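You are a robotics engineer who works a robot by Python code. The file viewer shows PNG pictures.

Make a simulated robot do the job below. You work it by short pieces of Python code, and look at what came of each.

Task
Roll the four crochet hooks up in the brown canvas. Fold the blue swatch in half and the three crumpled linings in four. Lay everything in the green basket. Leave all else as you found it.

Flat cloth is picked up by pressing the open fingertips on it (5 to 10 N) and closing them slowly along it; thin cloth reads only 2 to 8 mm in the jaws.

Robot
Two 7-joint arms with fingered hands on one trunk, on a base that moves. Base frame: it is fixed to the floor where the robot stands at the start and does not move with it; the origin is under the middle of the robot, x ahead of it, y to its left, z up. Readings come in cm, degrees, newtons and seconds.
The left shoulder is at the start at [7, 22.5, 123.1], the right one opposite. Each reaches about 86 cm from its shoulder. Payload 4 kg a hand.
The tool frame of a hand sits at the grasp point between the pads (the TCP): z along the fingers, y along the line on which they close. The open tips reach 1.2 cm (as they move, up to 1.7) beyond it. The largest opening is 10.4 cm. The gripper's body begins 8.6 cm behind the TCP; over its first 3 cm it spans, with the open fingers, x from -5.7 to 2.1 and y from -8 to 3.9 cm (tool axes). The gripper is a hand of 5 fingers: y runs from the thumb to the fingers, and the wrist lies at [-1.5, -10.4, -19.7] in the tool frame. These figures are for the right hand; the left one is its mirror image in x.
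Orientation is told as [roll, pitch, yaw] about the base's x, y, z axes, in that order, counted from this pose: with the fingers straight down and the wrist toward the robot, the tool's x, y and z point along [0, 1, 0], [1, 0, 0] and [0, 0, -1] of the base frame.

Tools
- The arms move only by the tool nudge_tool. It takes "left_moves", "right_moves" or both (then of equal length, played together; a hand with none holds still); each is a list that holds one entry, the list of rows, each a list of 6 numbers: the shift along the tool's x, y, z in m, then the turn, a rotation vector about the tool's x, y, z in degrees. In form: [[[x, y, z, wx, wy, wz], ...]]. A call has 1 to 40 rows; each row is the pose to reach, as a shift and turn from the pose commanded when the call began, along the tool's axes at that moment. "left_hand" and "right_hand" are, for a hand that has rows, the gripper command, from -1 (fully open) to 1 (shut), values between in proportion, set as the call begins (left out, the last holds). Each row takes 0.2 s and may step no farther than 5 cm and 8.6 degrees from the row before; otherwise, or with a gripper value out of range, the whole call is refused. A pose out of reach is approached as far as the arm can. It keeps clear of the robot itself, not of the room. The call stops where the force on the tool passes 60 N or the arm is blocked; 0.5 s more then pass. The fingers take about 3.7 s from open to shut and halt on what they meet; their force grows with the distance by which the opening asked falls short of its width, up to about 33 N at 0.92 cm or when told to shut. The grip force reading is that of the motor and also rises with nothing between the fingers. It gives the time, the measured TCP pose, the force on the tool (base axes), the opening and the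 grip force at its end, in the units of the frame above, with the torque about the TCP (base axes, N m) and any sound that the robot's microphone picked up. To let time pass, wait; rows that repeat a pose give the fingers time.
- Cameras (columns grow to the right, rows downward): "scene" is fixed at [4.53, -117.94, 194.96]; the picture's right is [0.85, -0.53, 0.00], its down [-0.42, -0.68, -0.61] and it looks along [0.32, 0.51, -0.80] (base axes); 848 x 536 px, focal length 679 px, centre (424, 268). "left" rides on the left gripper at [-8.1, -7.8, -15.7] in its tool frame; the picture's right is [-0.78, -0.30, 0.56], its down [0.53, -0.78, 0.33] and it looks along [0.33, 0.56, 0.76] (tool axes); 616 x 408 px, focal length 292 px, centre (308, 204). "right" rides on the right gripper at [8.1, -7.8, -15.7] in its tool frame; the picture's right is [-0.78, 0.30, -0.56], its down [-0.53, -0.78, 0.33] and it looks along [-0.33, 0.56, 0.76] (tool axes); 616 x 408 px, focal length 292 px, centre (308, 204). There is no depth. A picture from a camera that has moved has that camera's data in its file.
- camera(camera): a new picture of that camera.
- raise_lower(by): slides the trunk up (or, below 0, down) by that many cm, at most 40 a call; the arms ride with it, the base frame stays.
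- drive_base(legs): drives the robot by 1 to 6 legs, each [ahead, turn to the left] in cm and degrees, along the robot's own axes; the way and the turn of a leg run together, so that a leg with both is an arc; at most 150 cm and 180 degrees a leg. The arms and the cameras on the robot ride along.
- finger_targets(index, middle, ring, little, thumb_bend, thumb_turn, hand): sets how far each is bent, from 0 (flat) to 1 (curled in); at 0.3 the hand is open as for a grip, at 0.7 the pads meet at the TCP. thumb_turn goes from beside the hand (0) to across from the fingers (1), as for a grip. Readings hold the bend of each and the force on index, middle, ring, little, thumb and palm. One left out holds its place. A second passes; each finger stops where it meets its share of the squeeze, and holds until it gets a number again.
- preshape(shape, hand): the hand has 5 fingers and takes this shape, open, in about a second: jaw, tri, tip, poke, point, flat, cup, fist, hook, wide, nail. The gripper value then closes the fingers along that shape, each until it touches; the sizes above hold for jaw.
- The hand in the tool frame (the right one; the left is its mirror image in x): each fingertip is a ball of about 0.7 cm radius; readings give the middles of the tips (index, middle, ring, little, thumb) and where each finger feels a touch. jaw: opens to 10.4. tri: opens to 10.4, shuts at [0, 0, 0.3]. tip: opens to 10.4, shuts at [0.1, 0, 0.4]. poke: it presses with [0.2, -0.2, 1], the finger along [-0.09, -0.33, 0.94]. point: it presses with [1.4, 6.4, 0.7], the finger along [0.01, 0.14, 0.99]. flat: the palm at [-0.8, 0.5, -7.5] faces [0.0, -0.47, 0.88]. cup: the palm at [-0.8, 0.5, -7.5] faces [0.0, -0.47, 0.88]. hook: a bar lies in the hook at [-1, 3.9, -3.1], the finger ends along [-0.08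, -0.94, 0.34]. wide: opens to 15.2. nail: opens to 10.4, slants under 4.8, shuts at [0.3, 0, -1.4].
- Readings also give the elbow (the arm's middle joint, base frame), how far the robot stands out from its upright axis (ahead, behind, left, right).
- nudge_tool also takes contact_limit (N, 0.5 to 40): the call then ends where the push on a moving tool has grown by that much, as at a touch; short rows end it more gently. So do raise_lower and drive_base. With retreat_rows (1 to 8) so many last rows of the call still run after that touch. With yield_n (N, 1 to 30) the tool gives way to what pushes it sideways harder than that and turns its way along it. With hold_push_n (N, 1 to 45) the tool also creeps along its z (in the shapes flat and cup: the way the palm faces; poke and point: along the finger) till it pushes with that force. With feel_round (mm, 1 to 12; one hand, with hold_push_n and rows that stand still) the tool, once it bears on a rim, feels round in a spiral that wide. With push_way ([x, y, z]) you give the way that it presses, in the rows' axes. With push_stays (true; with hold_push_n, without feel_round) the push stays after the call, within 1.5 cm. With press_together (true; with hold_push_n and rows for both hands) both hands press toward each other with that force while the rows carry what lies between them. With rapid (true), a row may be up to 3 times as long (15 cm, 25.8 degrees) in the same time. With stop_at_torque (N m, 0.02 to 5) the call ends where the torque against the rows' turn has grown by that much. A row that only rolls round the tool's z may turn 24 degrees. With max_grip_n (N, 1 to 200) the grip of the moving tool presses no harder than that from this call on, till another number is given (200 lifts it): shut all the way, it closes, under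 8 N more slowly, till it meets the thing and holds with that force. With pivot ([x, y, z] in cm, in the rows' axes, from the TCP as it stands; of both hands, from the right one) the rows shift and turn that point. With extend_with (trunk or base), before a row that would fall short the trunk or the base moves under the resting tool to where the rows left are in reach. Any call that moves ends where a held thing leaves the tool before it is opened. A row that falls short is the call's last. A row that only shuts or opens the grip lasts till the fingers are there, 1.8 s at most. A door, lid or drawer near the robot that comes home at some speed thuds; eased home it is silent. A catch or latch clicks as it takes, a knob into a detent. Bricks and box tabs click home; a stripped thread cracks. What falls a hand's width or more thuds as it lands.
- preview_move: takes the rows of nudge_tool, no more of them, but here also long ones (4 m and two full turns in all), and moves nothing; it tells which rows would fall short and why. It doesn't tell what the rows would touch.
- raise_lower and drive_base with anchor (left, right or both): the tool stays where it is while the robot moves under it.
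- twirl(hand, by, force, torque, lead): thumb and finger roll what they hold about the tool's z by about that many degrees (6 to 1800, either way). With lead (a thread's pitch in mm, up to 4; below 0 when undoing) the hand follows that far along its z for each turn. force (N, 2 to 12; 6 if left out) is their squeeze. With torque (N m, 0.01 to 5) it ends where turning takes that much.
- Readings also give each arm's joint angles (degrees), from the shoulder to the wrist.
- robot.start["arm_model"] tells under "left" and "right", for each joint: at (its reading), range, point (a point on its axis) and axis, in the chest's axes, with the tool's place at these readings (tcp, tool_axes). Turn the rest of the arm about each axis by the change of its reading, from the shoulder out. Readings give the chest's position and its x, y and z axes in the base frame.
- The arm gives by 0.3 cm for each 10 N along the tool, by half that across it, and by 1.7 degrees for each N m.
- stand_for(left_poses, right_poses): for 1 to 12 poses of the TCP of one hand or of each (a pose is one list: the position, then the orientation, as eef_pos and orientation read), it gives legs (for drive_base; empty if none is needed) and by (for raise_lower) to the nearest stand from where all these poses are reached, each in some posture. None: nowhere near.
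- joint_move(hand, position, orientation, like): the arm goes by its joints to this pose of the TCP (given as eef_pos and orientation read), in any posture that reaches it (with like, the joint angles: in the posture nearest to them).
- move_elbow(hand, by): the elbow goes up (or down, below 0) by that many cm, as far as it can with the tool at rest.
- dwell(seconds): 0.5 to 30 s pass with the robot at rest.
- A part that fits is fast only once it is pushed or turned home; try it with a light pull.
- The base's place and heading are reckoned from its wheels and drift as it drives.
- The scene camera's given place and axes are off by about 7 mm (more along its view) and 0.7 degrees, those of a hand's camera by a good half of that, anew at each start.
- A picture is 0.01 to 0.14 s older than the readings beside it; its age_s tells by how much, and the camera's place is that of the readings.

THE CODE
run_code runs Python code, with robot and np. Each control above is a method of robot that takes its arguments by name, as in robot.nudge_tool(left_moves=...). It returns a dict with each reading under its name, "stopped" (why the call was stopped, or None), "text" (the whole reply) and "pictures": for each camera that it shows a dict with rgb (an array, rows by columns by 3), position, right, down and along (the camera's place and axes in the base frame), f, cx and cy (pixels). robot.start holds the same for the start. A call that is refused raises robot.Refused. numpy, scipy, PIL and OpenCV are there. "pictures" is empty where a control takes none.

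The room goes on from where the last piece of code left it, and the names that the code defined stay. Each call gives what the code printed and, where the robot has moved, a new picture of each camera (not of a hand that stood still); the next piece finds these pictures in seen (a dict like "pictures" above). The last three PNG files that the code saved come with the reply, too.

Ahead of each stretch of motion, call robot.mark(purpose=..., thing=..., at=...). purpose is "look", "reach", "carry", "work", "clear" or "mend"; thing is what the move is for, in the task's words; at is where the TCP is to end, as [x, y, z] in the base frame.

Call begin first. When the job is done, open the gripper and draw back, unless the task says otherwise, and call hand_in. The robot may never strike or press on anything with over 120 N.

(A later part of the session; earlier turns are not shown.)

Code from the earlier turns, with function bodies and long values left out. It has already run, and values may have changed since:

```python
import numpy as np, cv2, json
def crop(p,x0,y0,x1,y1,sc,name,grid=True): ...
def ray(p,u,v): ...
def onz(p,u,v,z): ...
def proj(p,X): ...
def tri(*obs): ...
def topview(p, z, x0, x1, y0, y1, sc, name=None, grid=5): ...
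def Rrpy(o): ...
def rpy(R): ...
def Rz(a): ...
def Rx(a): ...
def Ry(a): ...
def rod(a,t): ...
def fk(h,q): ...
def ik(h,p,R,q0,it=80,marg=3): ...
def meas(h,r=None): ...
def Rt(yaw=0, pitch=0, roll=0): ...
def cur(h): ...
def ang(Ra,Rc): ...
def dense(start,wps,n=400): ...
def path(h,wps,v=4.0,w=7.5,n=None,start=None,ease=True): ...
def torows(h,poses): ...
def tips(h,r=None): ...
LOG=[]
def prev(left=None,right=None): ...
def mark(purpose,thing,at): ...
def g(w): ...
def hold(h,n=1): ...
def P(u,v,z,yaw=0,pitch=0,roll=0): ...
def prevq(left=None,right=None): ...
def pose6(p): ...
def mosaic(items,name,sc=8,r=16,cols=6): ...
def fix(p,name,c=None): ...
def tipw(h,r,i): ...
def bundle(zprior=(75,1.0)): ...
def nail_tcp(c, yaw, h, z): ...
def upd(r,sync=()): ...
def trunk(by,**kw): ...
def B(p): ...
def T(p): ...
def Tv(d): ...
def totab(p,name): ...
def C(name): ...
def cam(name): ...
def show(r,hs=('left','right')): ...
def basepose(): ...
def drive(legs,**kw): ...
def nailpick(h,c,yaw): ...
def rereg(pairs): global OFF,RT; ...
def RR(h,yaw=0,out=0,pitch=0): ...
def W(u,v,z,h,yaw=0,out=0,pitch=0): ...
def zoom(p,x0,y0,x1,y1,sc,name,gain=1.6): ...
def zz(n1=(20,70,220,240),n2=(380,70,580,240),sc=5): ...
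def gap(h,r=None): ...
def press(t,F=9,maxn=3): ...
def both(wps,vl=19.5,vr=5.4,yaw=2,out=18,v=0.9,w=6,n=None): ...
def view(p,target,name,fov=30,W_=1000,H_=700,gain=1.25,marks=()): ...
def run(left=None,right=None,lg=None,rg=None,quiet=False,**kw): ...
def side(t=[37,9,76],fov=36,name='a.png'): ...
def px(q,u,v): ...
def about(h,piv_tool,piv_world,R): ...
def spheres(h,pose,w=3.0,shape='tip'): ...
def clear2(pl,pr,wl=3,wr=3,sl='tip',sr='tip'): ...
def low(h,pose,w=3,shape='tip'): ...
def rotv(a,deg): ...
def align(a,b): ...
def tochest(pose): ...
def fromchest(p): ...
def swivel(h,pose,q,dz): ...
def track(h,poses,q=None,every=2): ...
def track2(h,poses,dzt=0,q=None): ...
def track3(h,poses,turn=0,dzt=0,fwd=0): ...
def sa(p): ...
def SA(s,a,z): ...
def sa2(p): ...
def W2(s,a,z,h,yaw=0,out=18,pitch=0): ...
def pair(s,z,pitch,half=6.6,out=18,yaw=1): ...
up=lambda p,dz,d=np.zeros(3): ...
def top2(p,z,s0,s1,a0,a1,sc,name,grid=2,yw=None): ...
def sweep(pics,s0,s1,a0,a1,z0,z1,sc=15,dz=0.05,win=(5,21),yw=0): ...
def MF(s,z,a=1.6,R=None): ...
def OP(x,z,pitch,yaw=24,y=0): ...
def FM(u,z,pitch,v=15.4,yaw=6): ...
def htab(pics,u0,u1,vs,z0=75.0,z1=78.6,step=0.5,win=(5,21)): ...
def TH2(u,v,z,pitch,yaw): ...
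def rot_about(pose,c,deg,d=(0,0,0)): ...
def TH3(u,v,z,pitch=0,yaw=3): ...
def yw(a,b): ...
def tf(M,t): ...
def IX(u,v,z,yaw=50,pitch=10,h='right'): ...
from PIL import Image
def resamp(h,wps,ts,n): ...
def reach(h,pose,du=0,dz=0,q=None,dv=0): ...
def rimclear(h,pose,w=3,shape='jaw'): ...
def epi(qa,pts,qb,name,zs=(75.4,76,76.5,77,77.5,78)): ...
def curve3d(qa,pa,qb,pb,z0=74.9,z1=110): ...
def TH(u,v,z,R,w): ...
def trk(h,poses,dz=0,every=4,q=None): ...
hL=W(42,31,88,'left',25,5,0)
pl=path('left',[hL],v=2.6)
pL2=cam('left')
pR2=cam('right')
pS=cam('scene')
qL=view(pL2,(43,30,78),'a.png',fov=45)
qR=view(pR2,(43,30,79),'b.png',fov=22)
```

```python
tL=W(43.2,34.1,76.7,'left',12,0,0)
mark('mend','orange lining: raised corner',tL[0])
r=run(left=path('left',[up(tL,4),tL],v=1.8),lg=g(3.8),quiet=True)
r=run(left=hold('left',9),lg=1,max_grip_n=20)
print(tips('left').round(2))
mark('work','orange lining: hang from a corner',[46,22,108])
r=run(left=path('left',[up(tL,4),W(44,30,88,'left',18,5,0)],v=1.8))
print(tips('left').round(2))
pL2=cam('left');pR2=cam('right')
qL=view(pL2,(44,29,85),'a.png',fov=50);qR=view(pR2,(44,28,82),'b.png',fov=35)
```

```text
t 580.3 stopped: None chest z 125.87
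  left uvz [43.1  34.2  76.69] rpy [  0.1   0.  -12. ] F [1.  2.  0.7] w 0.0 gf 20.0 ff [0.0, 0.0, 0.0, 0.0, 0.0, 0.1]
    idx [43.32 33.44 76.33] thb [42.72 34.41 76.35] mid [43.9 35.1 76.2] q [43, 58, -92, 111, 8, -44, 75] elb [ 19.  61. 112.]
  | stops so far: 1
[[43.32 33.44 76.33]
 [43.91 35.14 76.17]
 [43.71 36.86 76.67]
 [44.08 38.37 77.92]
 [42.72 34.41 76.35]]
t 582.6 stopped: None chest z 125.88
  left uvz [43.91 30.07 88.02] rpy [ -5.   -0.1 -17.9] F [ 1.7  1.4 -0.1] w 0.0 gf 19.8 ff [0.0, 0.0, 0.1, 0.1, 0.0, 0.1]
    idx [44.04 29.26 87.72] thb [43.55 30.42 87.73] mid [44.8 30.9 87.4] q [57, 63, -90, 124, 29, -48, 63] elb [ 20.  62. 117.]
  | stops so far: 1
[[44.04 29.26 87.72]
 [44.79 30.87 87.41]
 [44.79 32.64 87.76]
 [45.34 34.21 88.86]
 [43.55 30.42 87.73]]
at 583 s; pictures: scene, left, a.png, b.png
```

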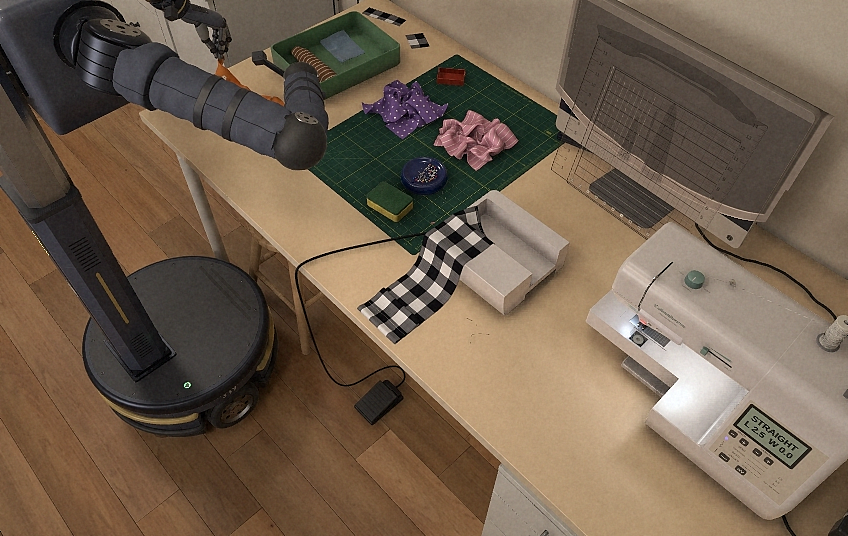

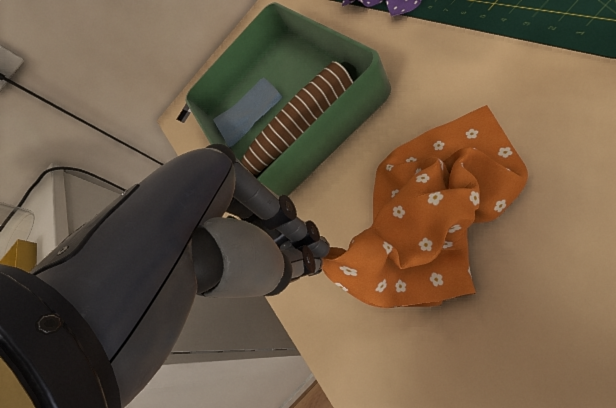

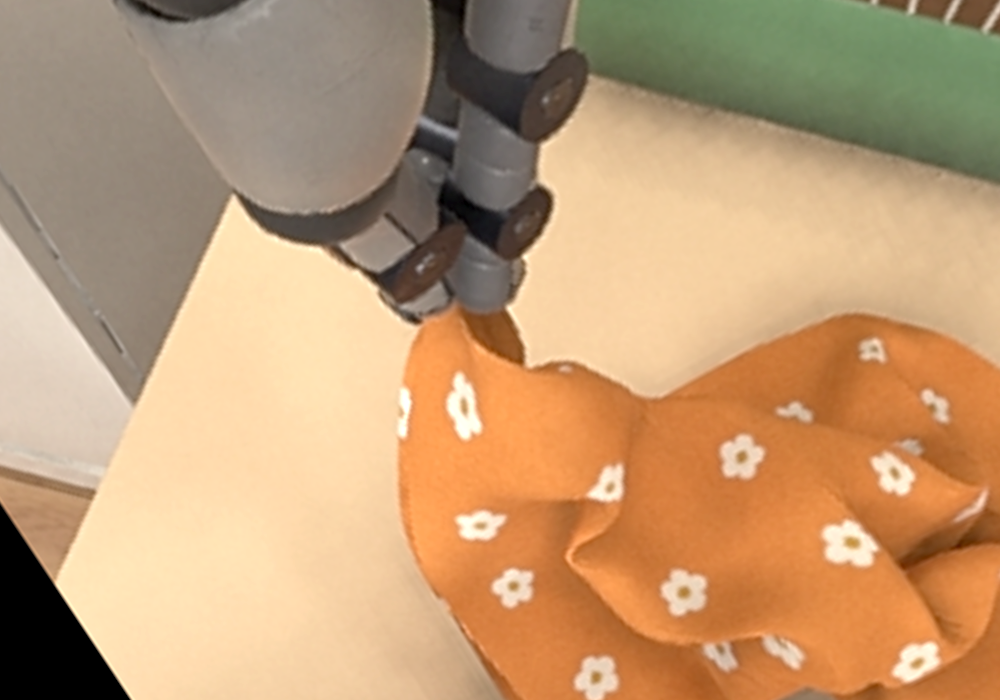

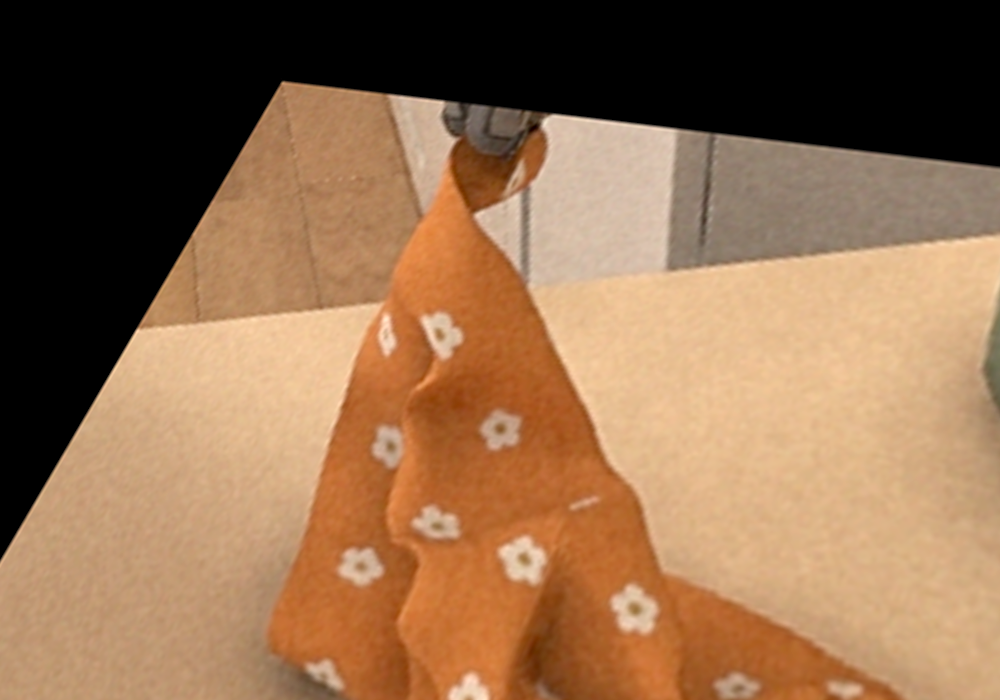

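```python
pL1=pL2
r=run(left=path('left',[W(45,26,99,'left',22,8,0)],v=1.8))
print(tips('left').round(2))
pL2=cam('left');pR2=cam('right');pS=cam('scene')
Image.fromarray(np.hstack([cv2.resize(np.ascontiguousarray(p['rgb'][200:340,270:410]),None,fx=4,fy=4,interpolation=cv2.INTER_CUBIC) for p in(pL1,pL2)])).save('c.png')
qL=view(pL2,(45,22,85),'a.png',fov=50);qR=view(pR2,(45,22,82),'b.png',fov=45)
```

```text
t 585.1 stopped: None chest z 125.84
  left uvz [44.9  26.13 98.96] rpy [ -7.7  -0.  -21.7] F [-0.9  1.7 -0.6] w 0.0 gf 20.4 ff [0.1, 0.1, 0.1, 0.0, 0.0, 0.0]
    idx [44.87 25.4  98.6 ] thb [44.56 26.49 98.66] mid [45.8 26.9 98.3] q [71, 61, -85, 130, 51, -58, 56] elb [ 23.  62. 120.]
  | stops so far: 1
[[44.87 25.4  98.6 ]
 [45.83 26.85 98.3 ]
 [45.94 28.63 98.57]
 [46.62 30.2  99.59]
 [44.56 26.49 98.66]]
at 586 s; pictures: scene, left, c.png, a.png, b.png
```

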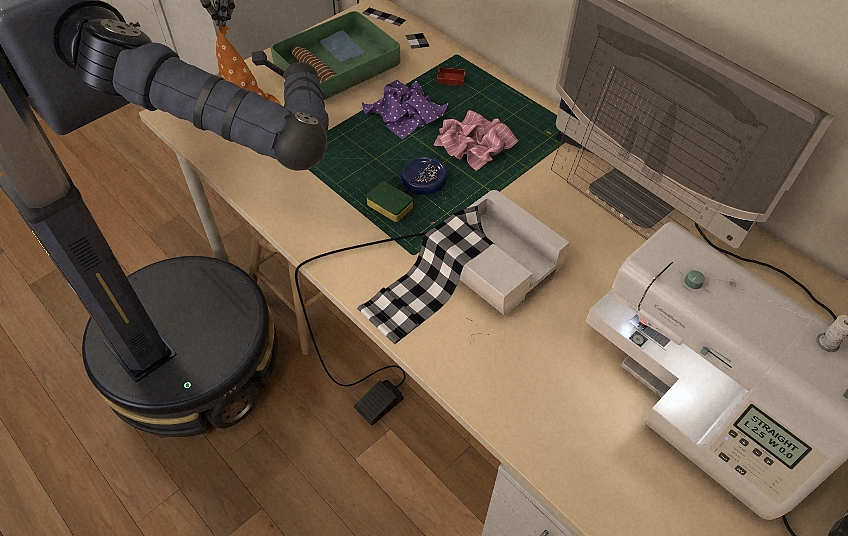

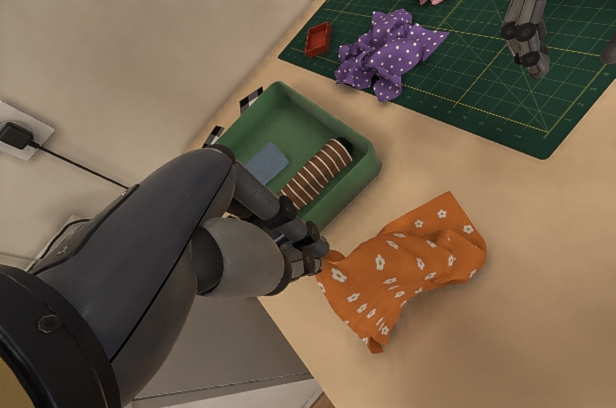

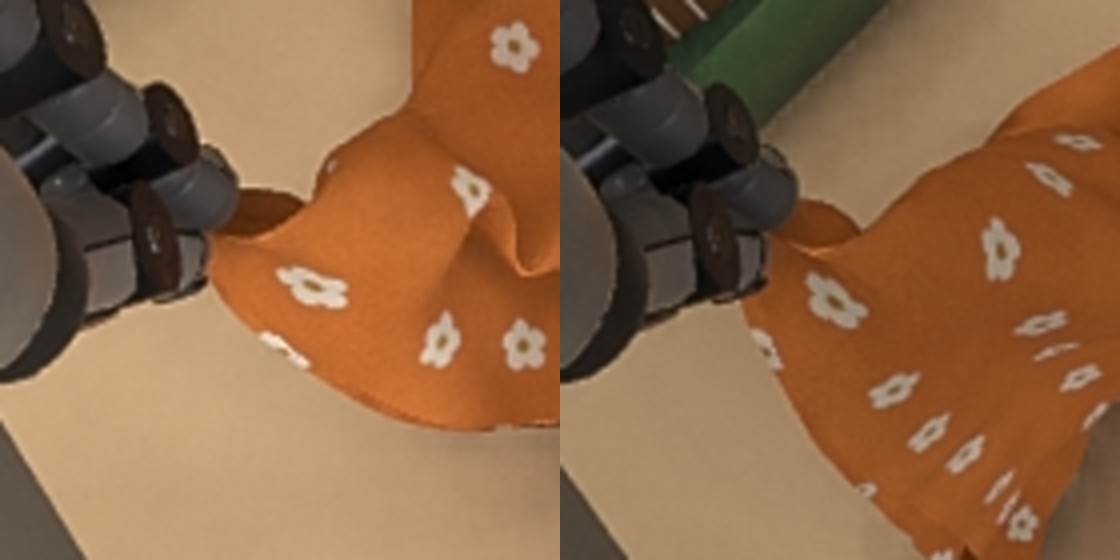

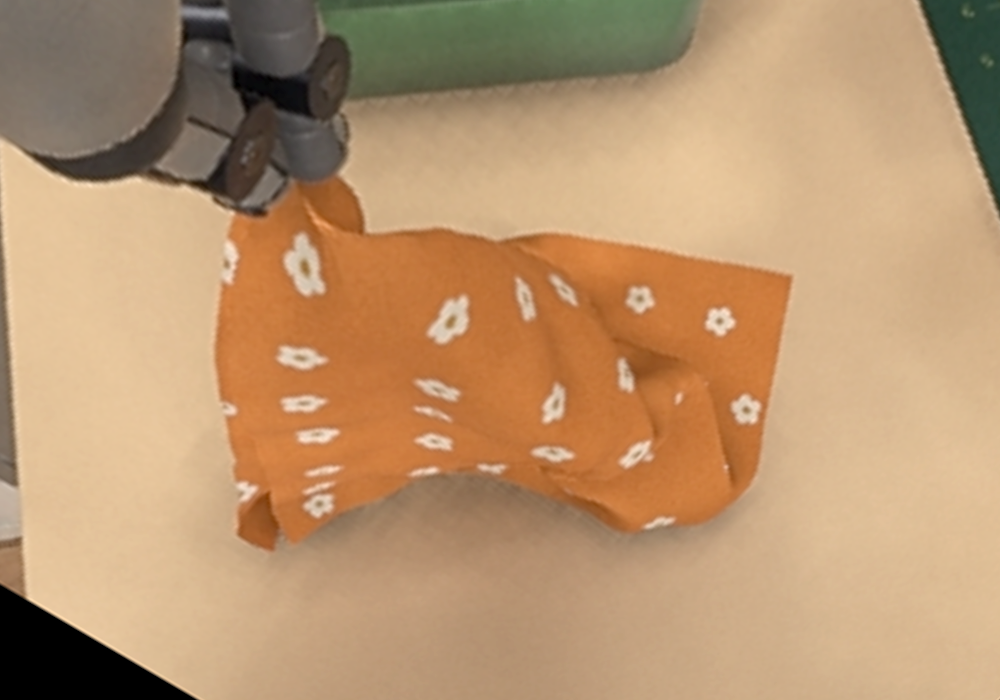

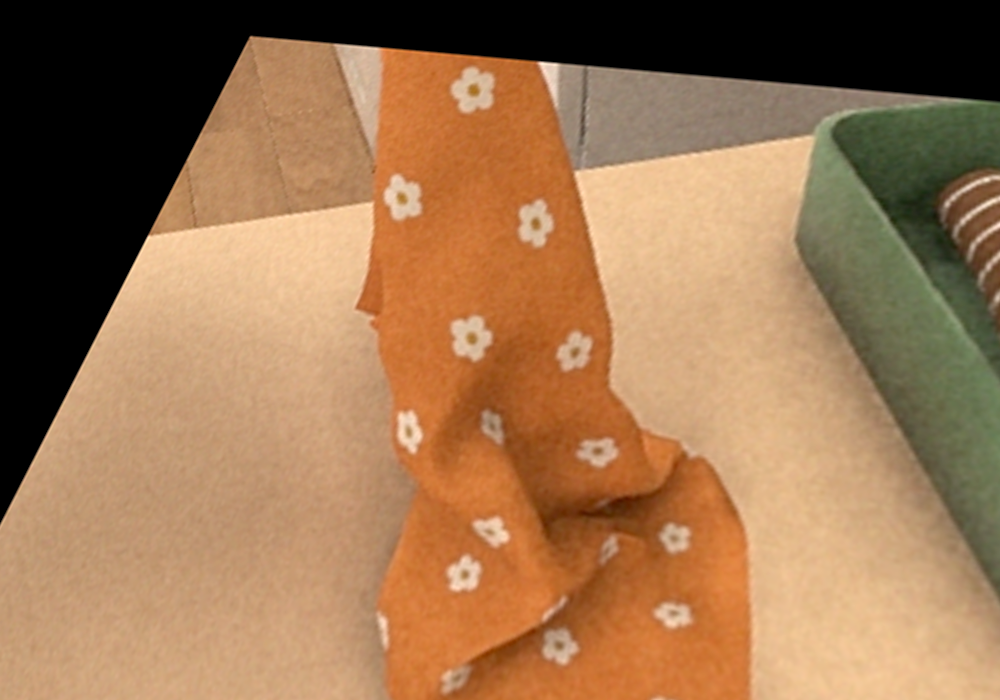

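```python
r=run(left=path('left',[W(46,22,110,'left',25,14,-5)],v=1.8))
pL2=cam('left');pR2=cam('right');pS=cam('scene')
qL=view(pL2,(45,20,90),'a.png',fov=50);qR=view(pR2,(45,22,82),'b.png',fov=45);zoom(pS,180,0,340,130,6,'c.png')
```

```text
t 587.7 stopped: None chest z 125.91
  left uvz [ 45.91  22.04 109.98] rpy [-12.   -4.4 -24.9] F [-0.5  1.   0.2] w 0.0 gf 20.4 ff [0.0, 0.1, 0.1, 0.1, 0.0, 0.0]
    idx [ 45.84  21.28 109.69] thb [ 45.6   22.39 109.63] mid [ 46.9  22.6 109.3] q [83, 57, -77, 130, 67, -62, 55] elb [ 26.  61. 124.]
  | stops so far: 1
at 588 s; pictures: scene, left, a.png, b.png, c.png
```

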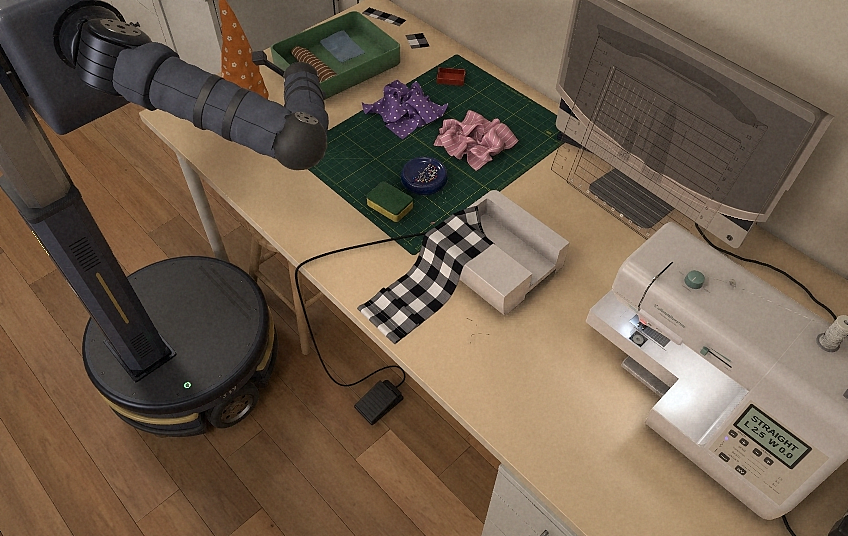

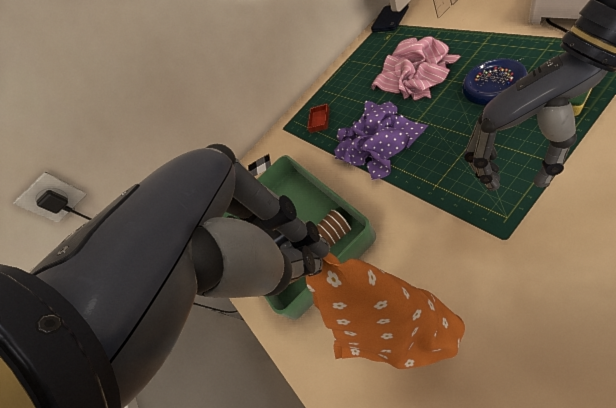

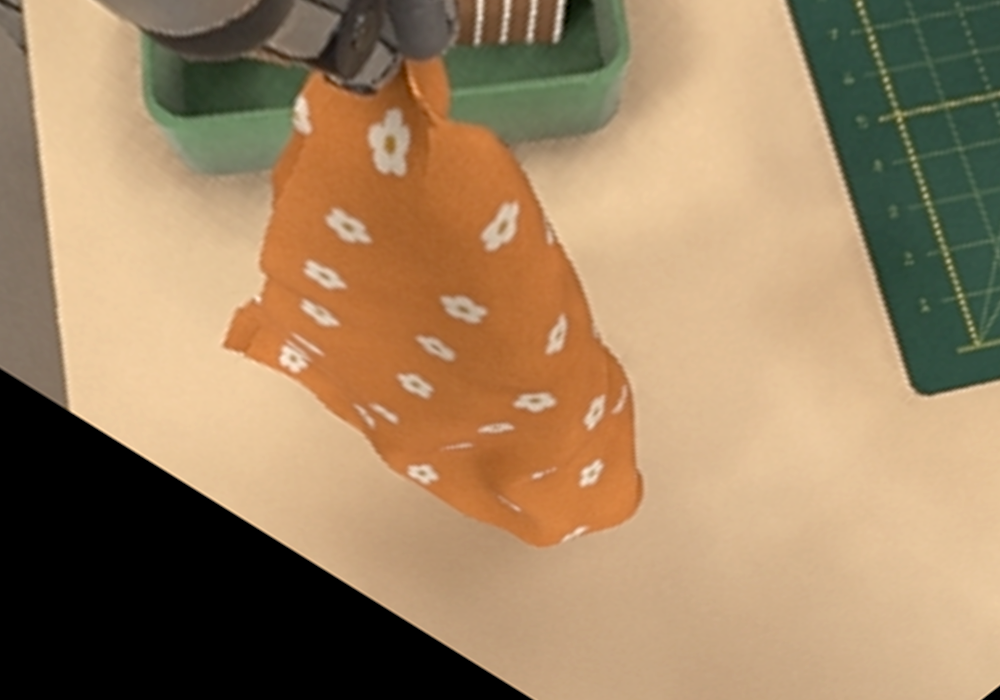

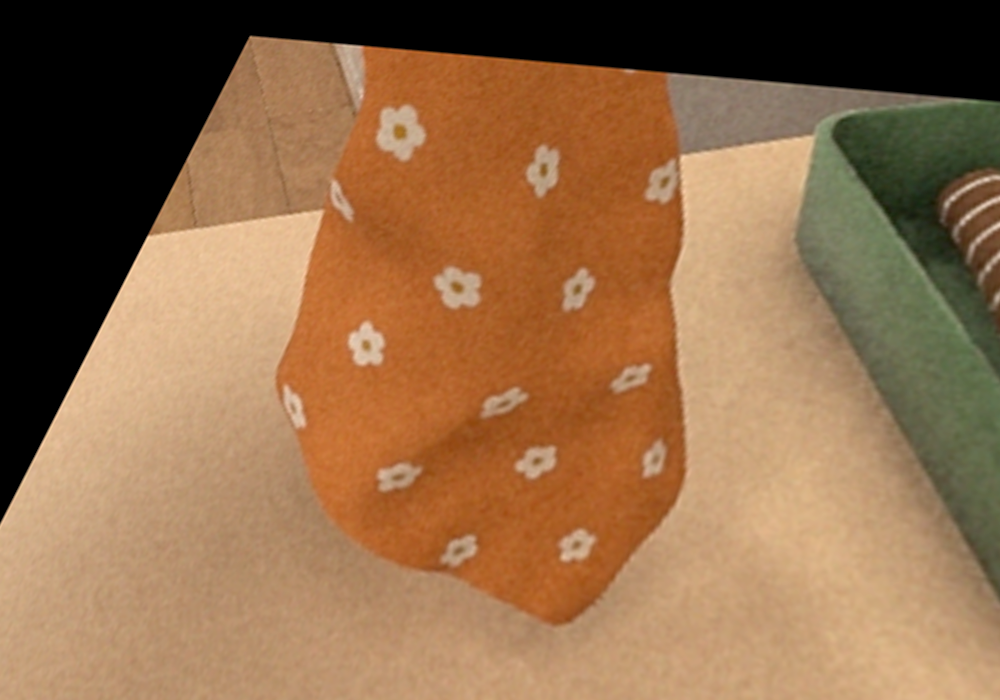

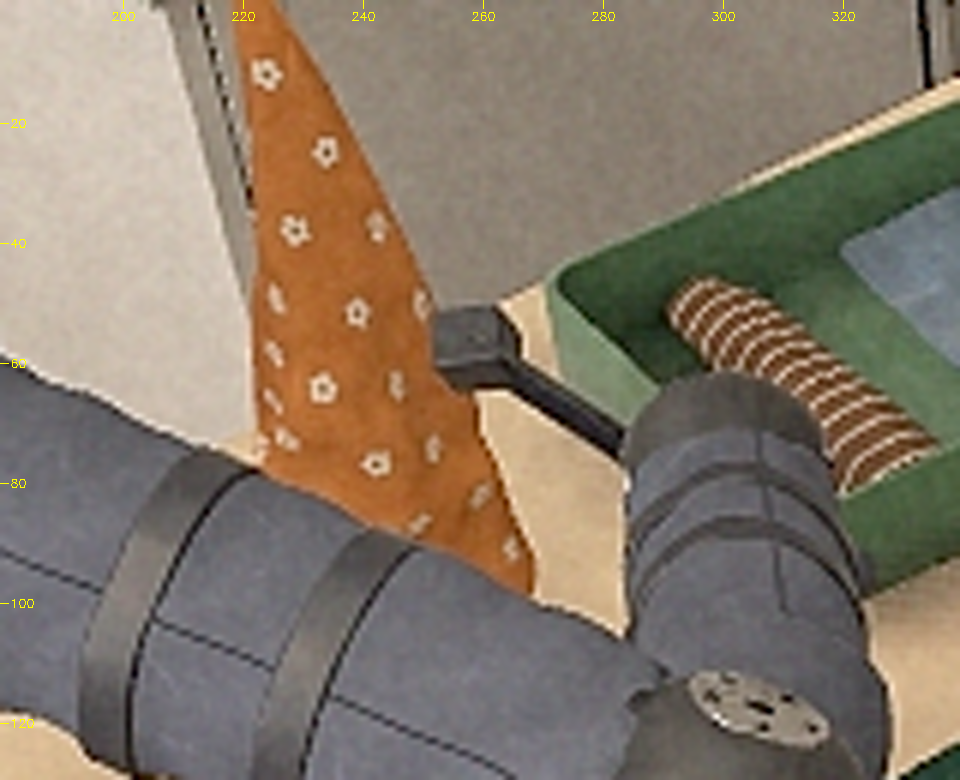

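```python
def LY(yaw,p,u=46,v=22,z=110): return (np.array([u,v,z],float),Rt(yaw,p))
pl=path('left',[LY(-70,6),LY(-120,18),LY(-165,24)],w=7.5);print(len(pl));track('left',pl,every=3)
```

```text
22
0 [ 83  57 -77 130  69 -62  51] err 0.0 elb(chest) [27. 49. -2.] wr [38. 20.  2.]
3 [ 85  54 -78 123  82 -62  25] err 0.0 elb(chest) [28. 48. -1.] wr [41. 20.  3.]
6 [ 87  49 -78 116  94 -67   0] err 0.0 elb(chest) [30. 46. -1.] wr [44. 19.  5.]
9 [ 88  44 -78 110 102 -75 -23] err 0.0 elb(chest) [32. 44. -0.] wr [46. 17.  5.]
12 [ 89  38 -79 104 106 -84 -43] err 0.0 elb(chest) [34. 41.  0.] wr [48. 14.  6.]
15 [ 90  34 -79 102 108 -92 -61] err 0.0 elb(chest) [36. 39.  0.] wr [49. 12.  6.]
18 [ 90  31 -79 102 107 -98 -79] err 0.0 elb(chest) [36. 38.  1.] wr [48. 10.  6.]
21 [  91   30  -80  103  106 -101  -91] err 0.0 elb(chest) [36. 37.  1.] wr [47.  9.  6.]
at 588 s; pictures: none, as the robot has not moved
```

```python
pl=path('left',[LY(-70,6),LY(-120,18)],w=7.5)
r=run(left=pl)
pL2=cam('left');pR2=cam('right');pS=cam('scene')
qL=view(pL2,(46,21,90),'a.png',fov=50);qR=view(pR2,(45,22,82),'b.png',fov=45);zoom(pS,180,0,340,130,6,'c.png');print(pL2['position'])
```

```text
t 592.2 stopped: None chest z 125.92
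  left uvz [ 45.94  22.07 109.98] rpy [-1.000e-01  1.780e+01 -1.199e+02] F [1.8 0.2 1.8] w 0.0 gf 19.6 ff [0.0, 0.1, 0.1, 0.0, 0.1, 0.0]
    idx [ 45.43  22.35 109.52] thb [ 46.43  22.18 109.69] mid [ 46.5  21.  109.2] q [89, 35, -78, 102, 107, -90, -53] elb [ 35.  52. 126.]
  | stops so far: 1
[ 40.43900838  28.32053793 126.99636047]
at 593 s; pictures: scene, left, a.png, b.png, c.png
```

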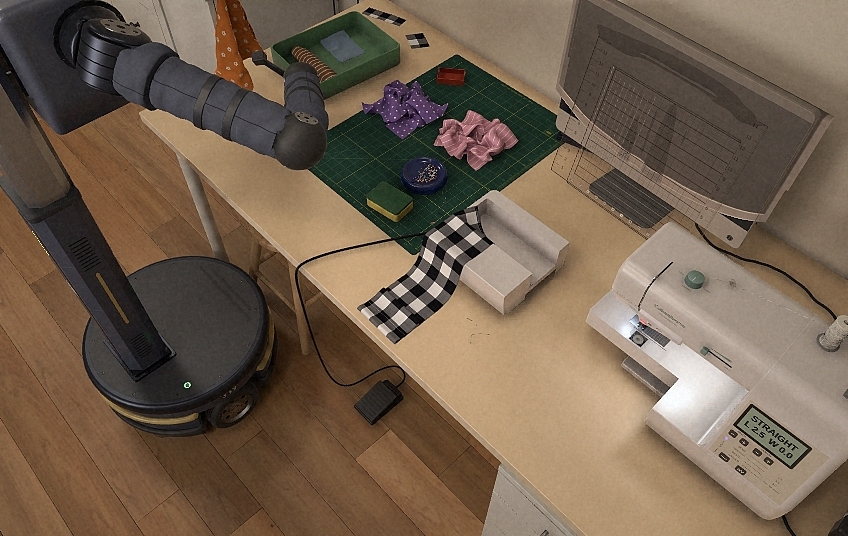

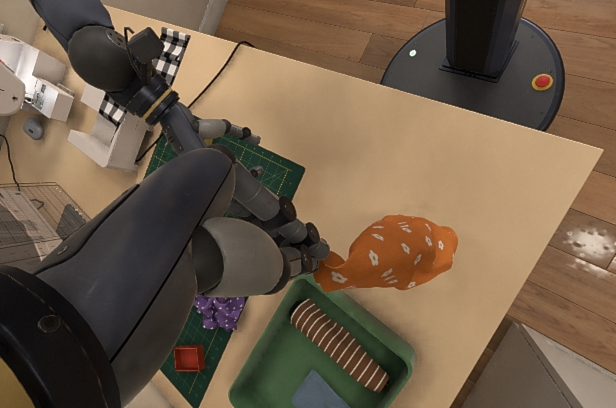

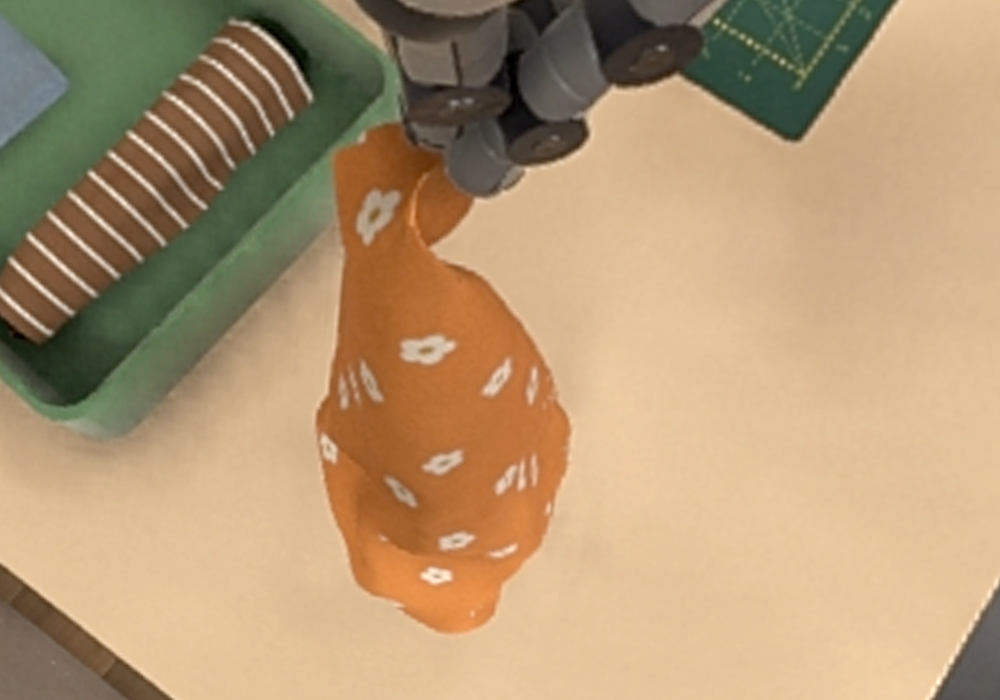

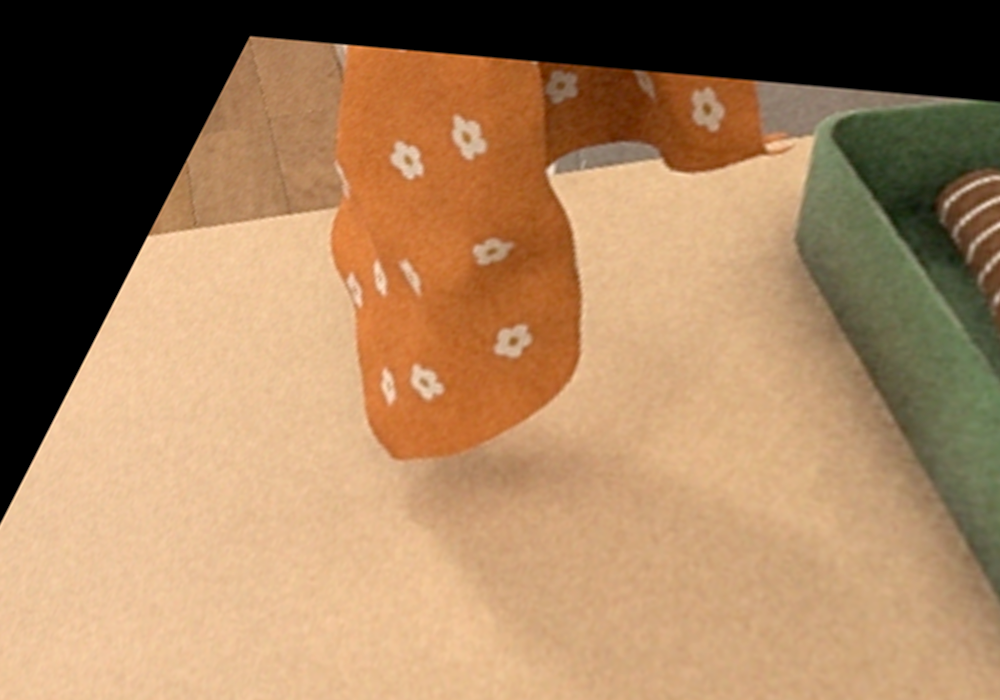

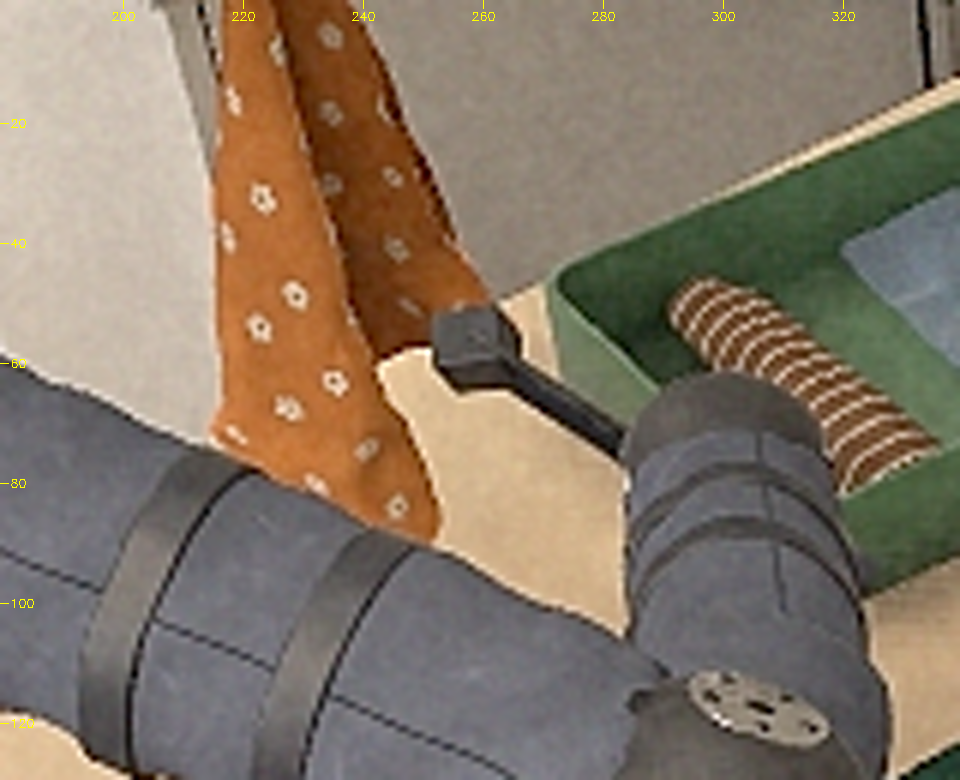

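```python
print(tri((qR,765,150),(pS,263,54)),tri((qR,548,172),(pS,243,62)),tri((qR,660,147),(pS,251,57)),tri((qR,513,340),(pS,245.7,83.8)),tri((qR,490,250),(pS,240.5,74.3)))
print(tri((qR,400,460),(qL,450,630)))
zoom(pR2,60,0,260,160,6,'a.png')
```

```text
(array([54.27, 25.21, 85.78]), [0.07, 0.07]) (array([46.18, 21.2 , 89.01]), [0.26, 0.26]) (array([51.73, 27.48, 84.84]), [0.01, 0.01]) (array([44.93, 19.96, 84.05]), [0.08, 0.08]) (array([44.31, 20.22, 87.13]), [0.05, 0.05])
(array([42.38, 30.43, 69.01]), [0.28, 0.28])
at 593 s; pictures: a.png
```

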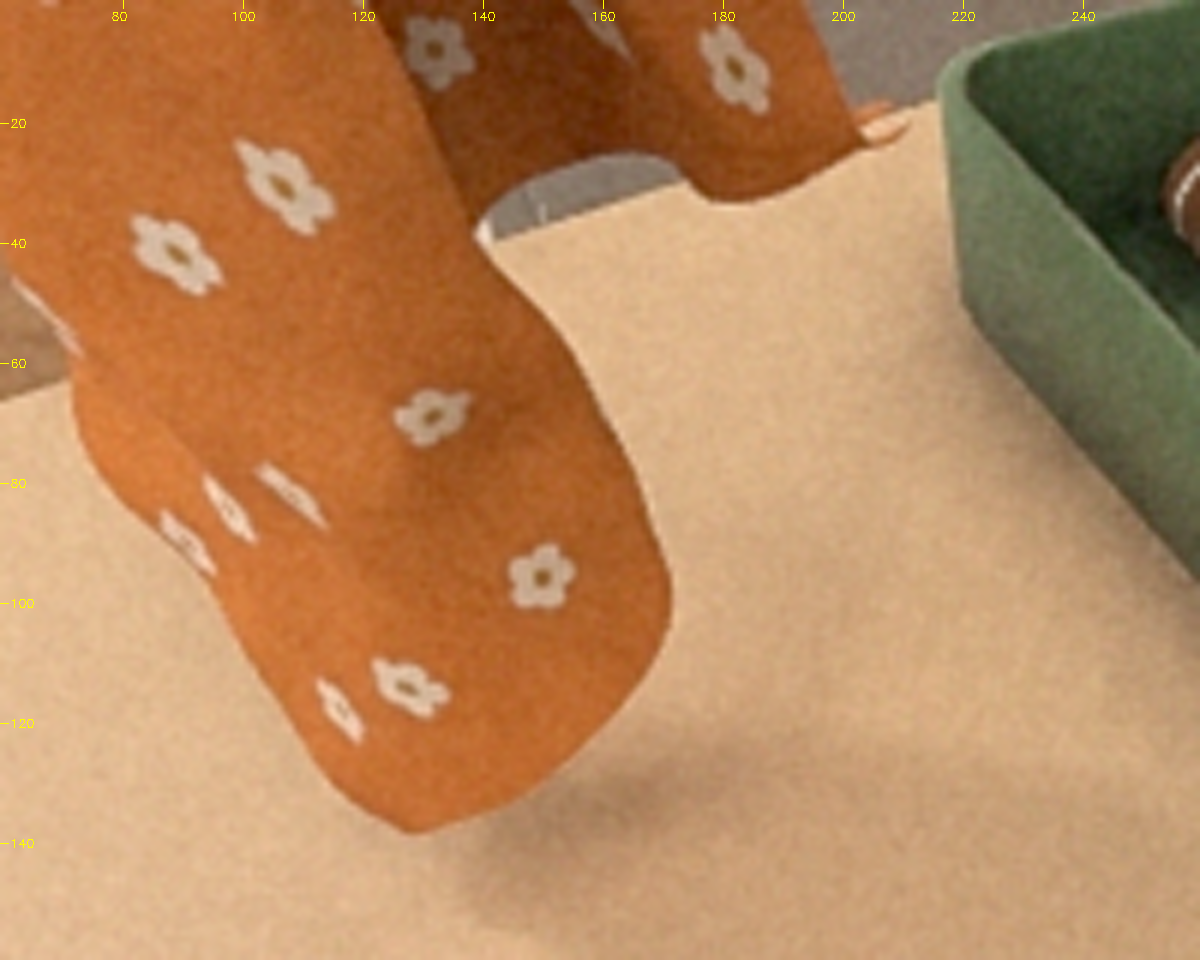

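```python
pl=path('left',[LY(-175,24,43,23,110)],w=6);print(len(pl));track('left',pl,every=5)
pre=W(49,9,90,'right',8,52,20);gr=W(49.5,19,87.5,'right',8,52,20)
pr=path('right',[pre],n=len(pl));q=track('right',pr,every=5);track('right',[gr],q=q)
print([clear2(a,b,0,3,'jaw','jaw')[0] for a,b in zip(pl,pr)],low('right',gr,3,'jaw'),rimclear('right',gr))
```

```text
12
0 [ 89  35 -78 102 107 -90 -54] err 0.0 elb(chest) [35. 40. -0.] wr [49. 12.  6.]
5 [ 89  33 -78 105 108 -97 -75] err 0.0 elb(chest) [36. 39. -0.] wr [47. 11.  6.]
10 [  89   33  -78  110  107 -103  -95] err 0.0 elb(chest) [36. 39.  0.] wr [44. 10.  6.]
11 [  89   33  -78  110  107 -103  -96] err 0.0 elb(chest) [36. 39.  0.] wr [44. 10.  6.]
0 [ 58  61 -88 115  67 -33  38] err 0.0 elb(chest) [ 22. -50.  -9.] wr [ 39. -27. -19.]
5 [ 56  54 -85 108  72 -31  52] err 0.0 elb(chest) [ 24. -48. -12.] wr [ 42. -24. -21.]
10 [ 52  47 -82 103  73 -27  69] err 0.0 elb(chest) [ 26. -45. -15.] wr [ 44. -21. -23.]
11 [ 52  46 -81 102  72 -27  70] err 0.0 elb(chest) [ 26. -45. -15.] wr [ 44. -21. -23.]
0 [ 50  30 -81  93  56 -30  84] err 0.0 elb(chest) [ 30. -37. -19.] wr [ 45. -11. -25.]
[19.4, 18.4, 17.2, 16.2, 15.5, 15.1, 14.9, 15.1, 15.4, 15.6, 15.6, 15.7] 82.48 5.7
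at 593 s; pictures: none, as the robot has not moved
```

```python
pre=W(49,7,90,'right',8,52,20);pr=path('right',[pre],n=len(pl))
mark('reach','orange lining: next corner',[49.5,18,87.5])
r=run(left=pl,right=pr,rg=g(4.0))
pL2=cam('left');pR2=cam('right');pS=cam('scene')
qL=view(pL2,(47,19,87),'a.png',fov=45);qR=view(pR2,(48,18,86),'b.png',fov=55);zoom(pS,200,0,360,130,6,'c.png');print(pL2['position'],pR2['position'])
```

```text
t 595.8 stopped: None chest z 125.94
  left uvz [ 42.89  23.09 109.98] rpy [  -0.3   24.  -174.9] F [ 1.2  1.2 -0.3] w 0.0 gf 20.0 ff [0.1, 0.0, 0.0, 0.0, 0.0, 0.0]
    idx [ 43.27  23.83 110.09] thb [ 43.    22.7  109.87] mid [ 42.4  21.8 108.9] q [89, 33, -78, 111, 107, -103, -96] elb [ 35.  51. 126.]
  right uvz [48.98  6.99 90.  ] rpy [54.7 19.8  8.5] F [ 1.2 -3.6 -5. ] w 3.72 gf 0.0 ff [0.1, 0.1, 0.0, 0.0, 0.1, 0.0]
    idx [51.48  8.11 89.32] thb [46.25  6.89 90.75] mid [51.2  7.1 88. ] q [52, 49, -82, 102, 77, -26, 65] elb [ 27. -35. 112.]
  | stops so far: 1
[ 43.03951042  30.9594068  127.22747255] [ 48.50287633  -1.31156851 106.29048294]
at 597 s; pictures: scene, right, left, a.png, b.png, c.png
```

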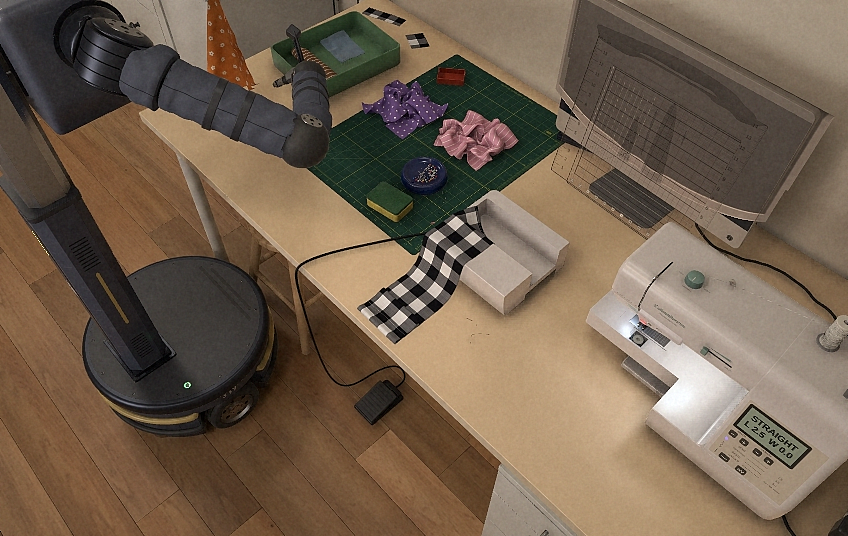

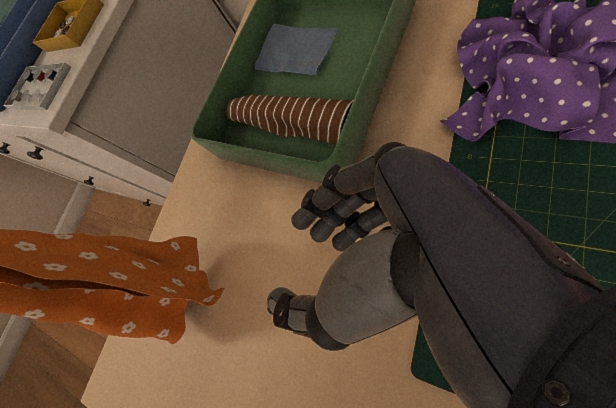

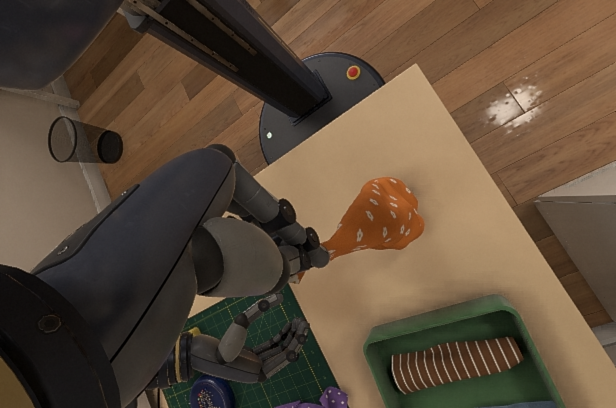

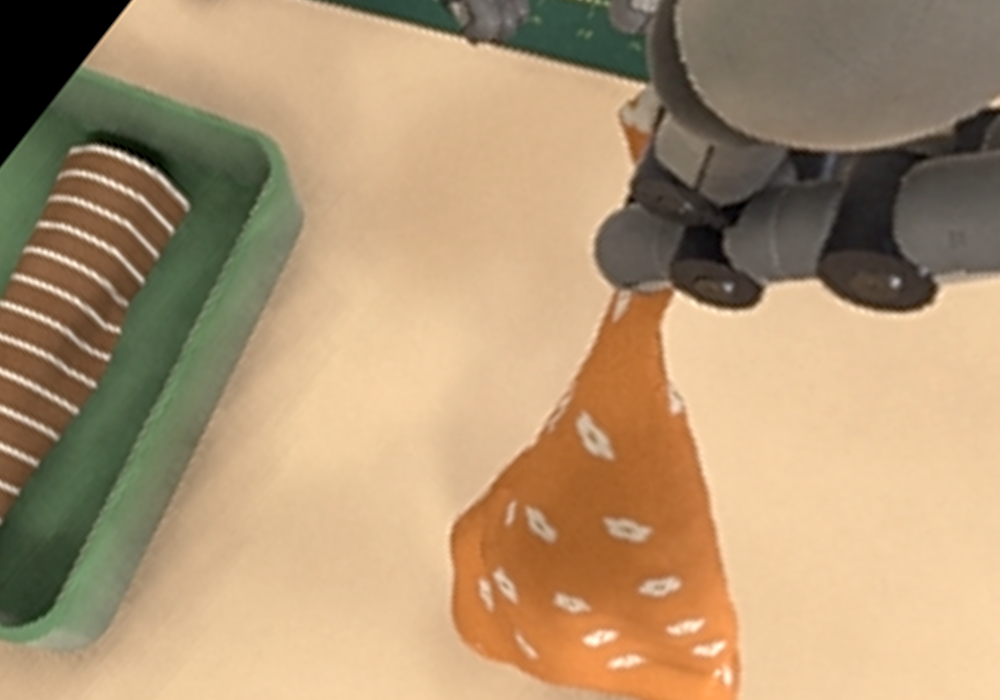

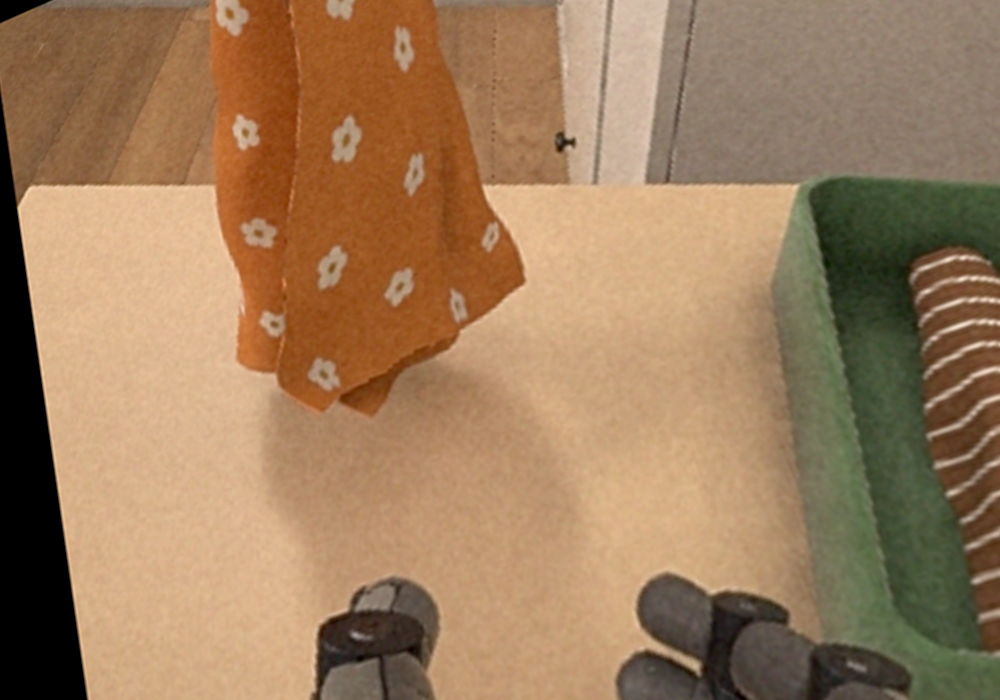

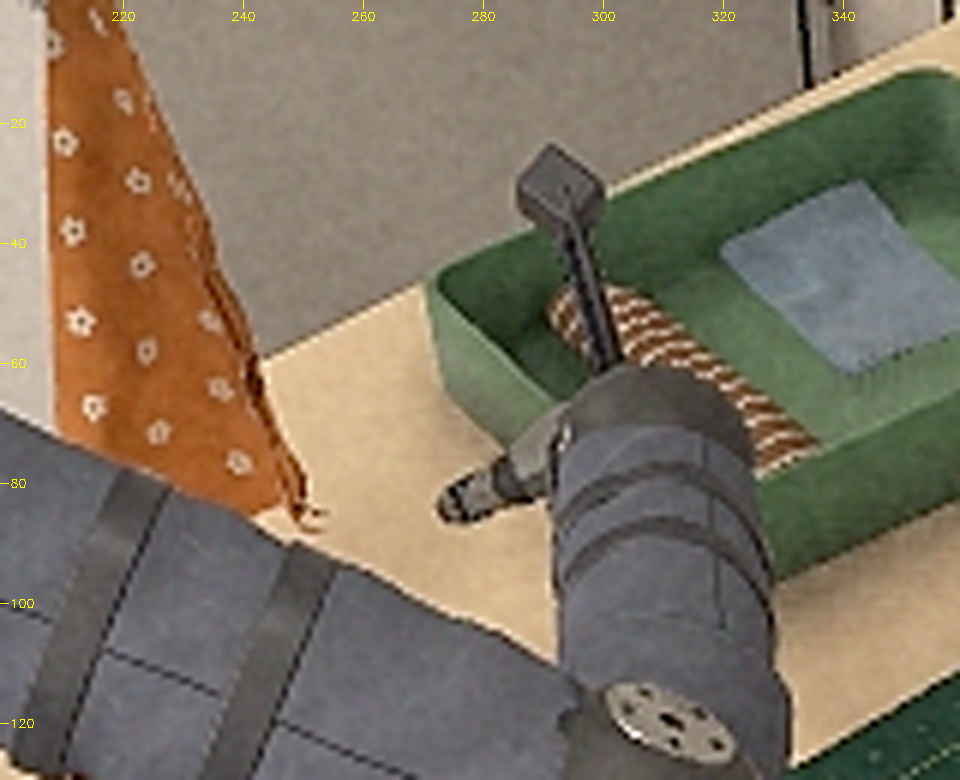

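```python
print('tip',tri((qR,322,412),(pS,253.5,85.5)),tri((qR,322,412),(qL,622,112)))
edge=[(222,5),(227,20),(234,42),(241,62),(246,75),(248.5,84),(250.5,87.5)]
print(curve3d(qR,[(297,100),(290,230),(284,320),(279,378)],pS,edge))
print('flower',tri((qR,323,373),(qL,640,105)),tri((qR,323,373),(pS,250,82)))
zoom(pS,230,55,270,95,22,'a.png');zoom(pR2,130,220,250,350,8,'b.png')
```

```text
tip (array([43.81, 13.59, 87.95]), [0.26, 0.26]) (array([44.96, 11.1 , 91.41]), [0.37, 0.37])
[(array([43.58, 17.03, 94.83]), [0.01, 0.01]), (array([43.29, 15.59, 92.35]), [0.0, 0.0]), (array([43.07, 14.45, 90.63]), [0.02, 0.02]), (array([42.84, 13.84, 89.26]), [0.0, 0.0])]
flower (array([44.74, 11.27, 92.33]), [0.04, 0.04]) (array([43.68, 14.65, 88.36]), [0.14, 0.14])
at 597 s; pictures: a.png, b.png
```

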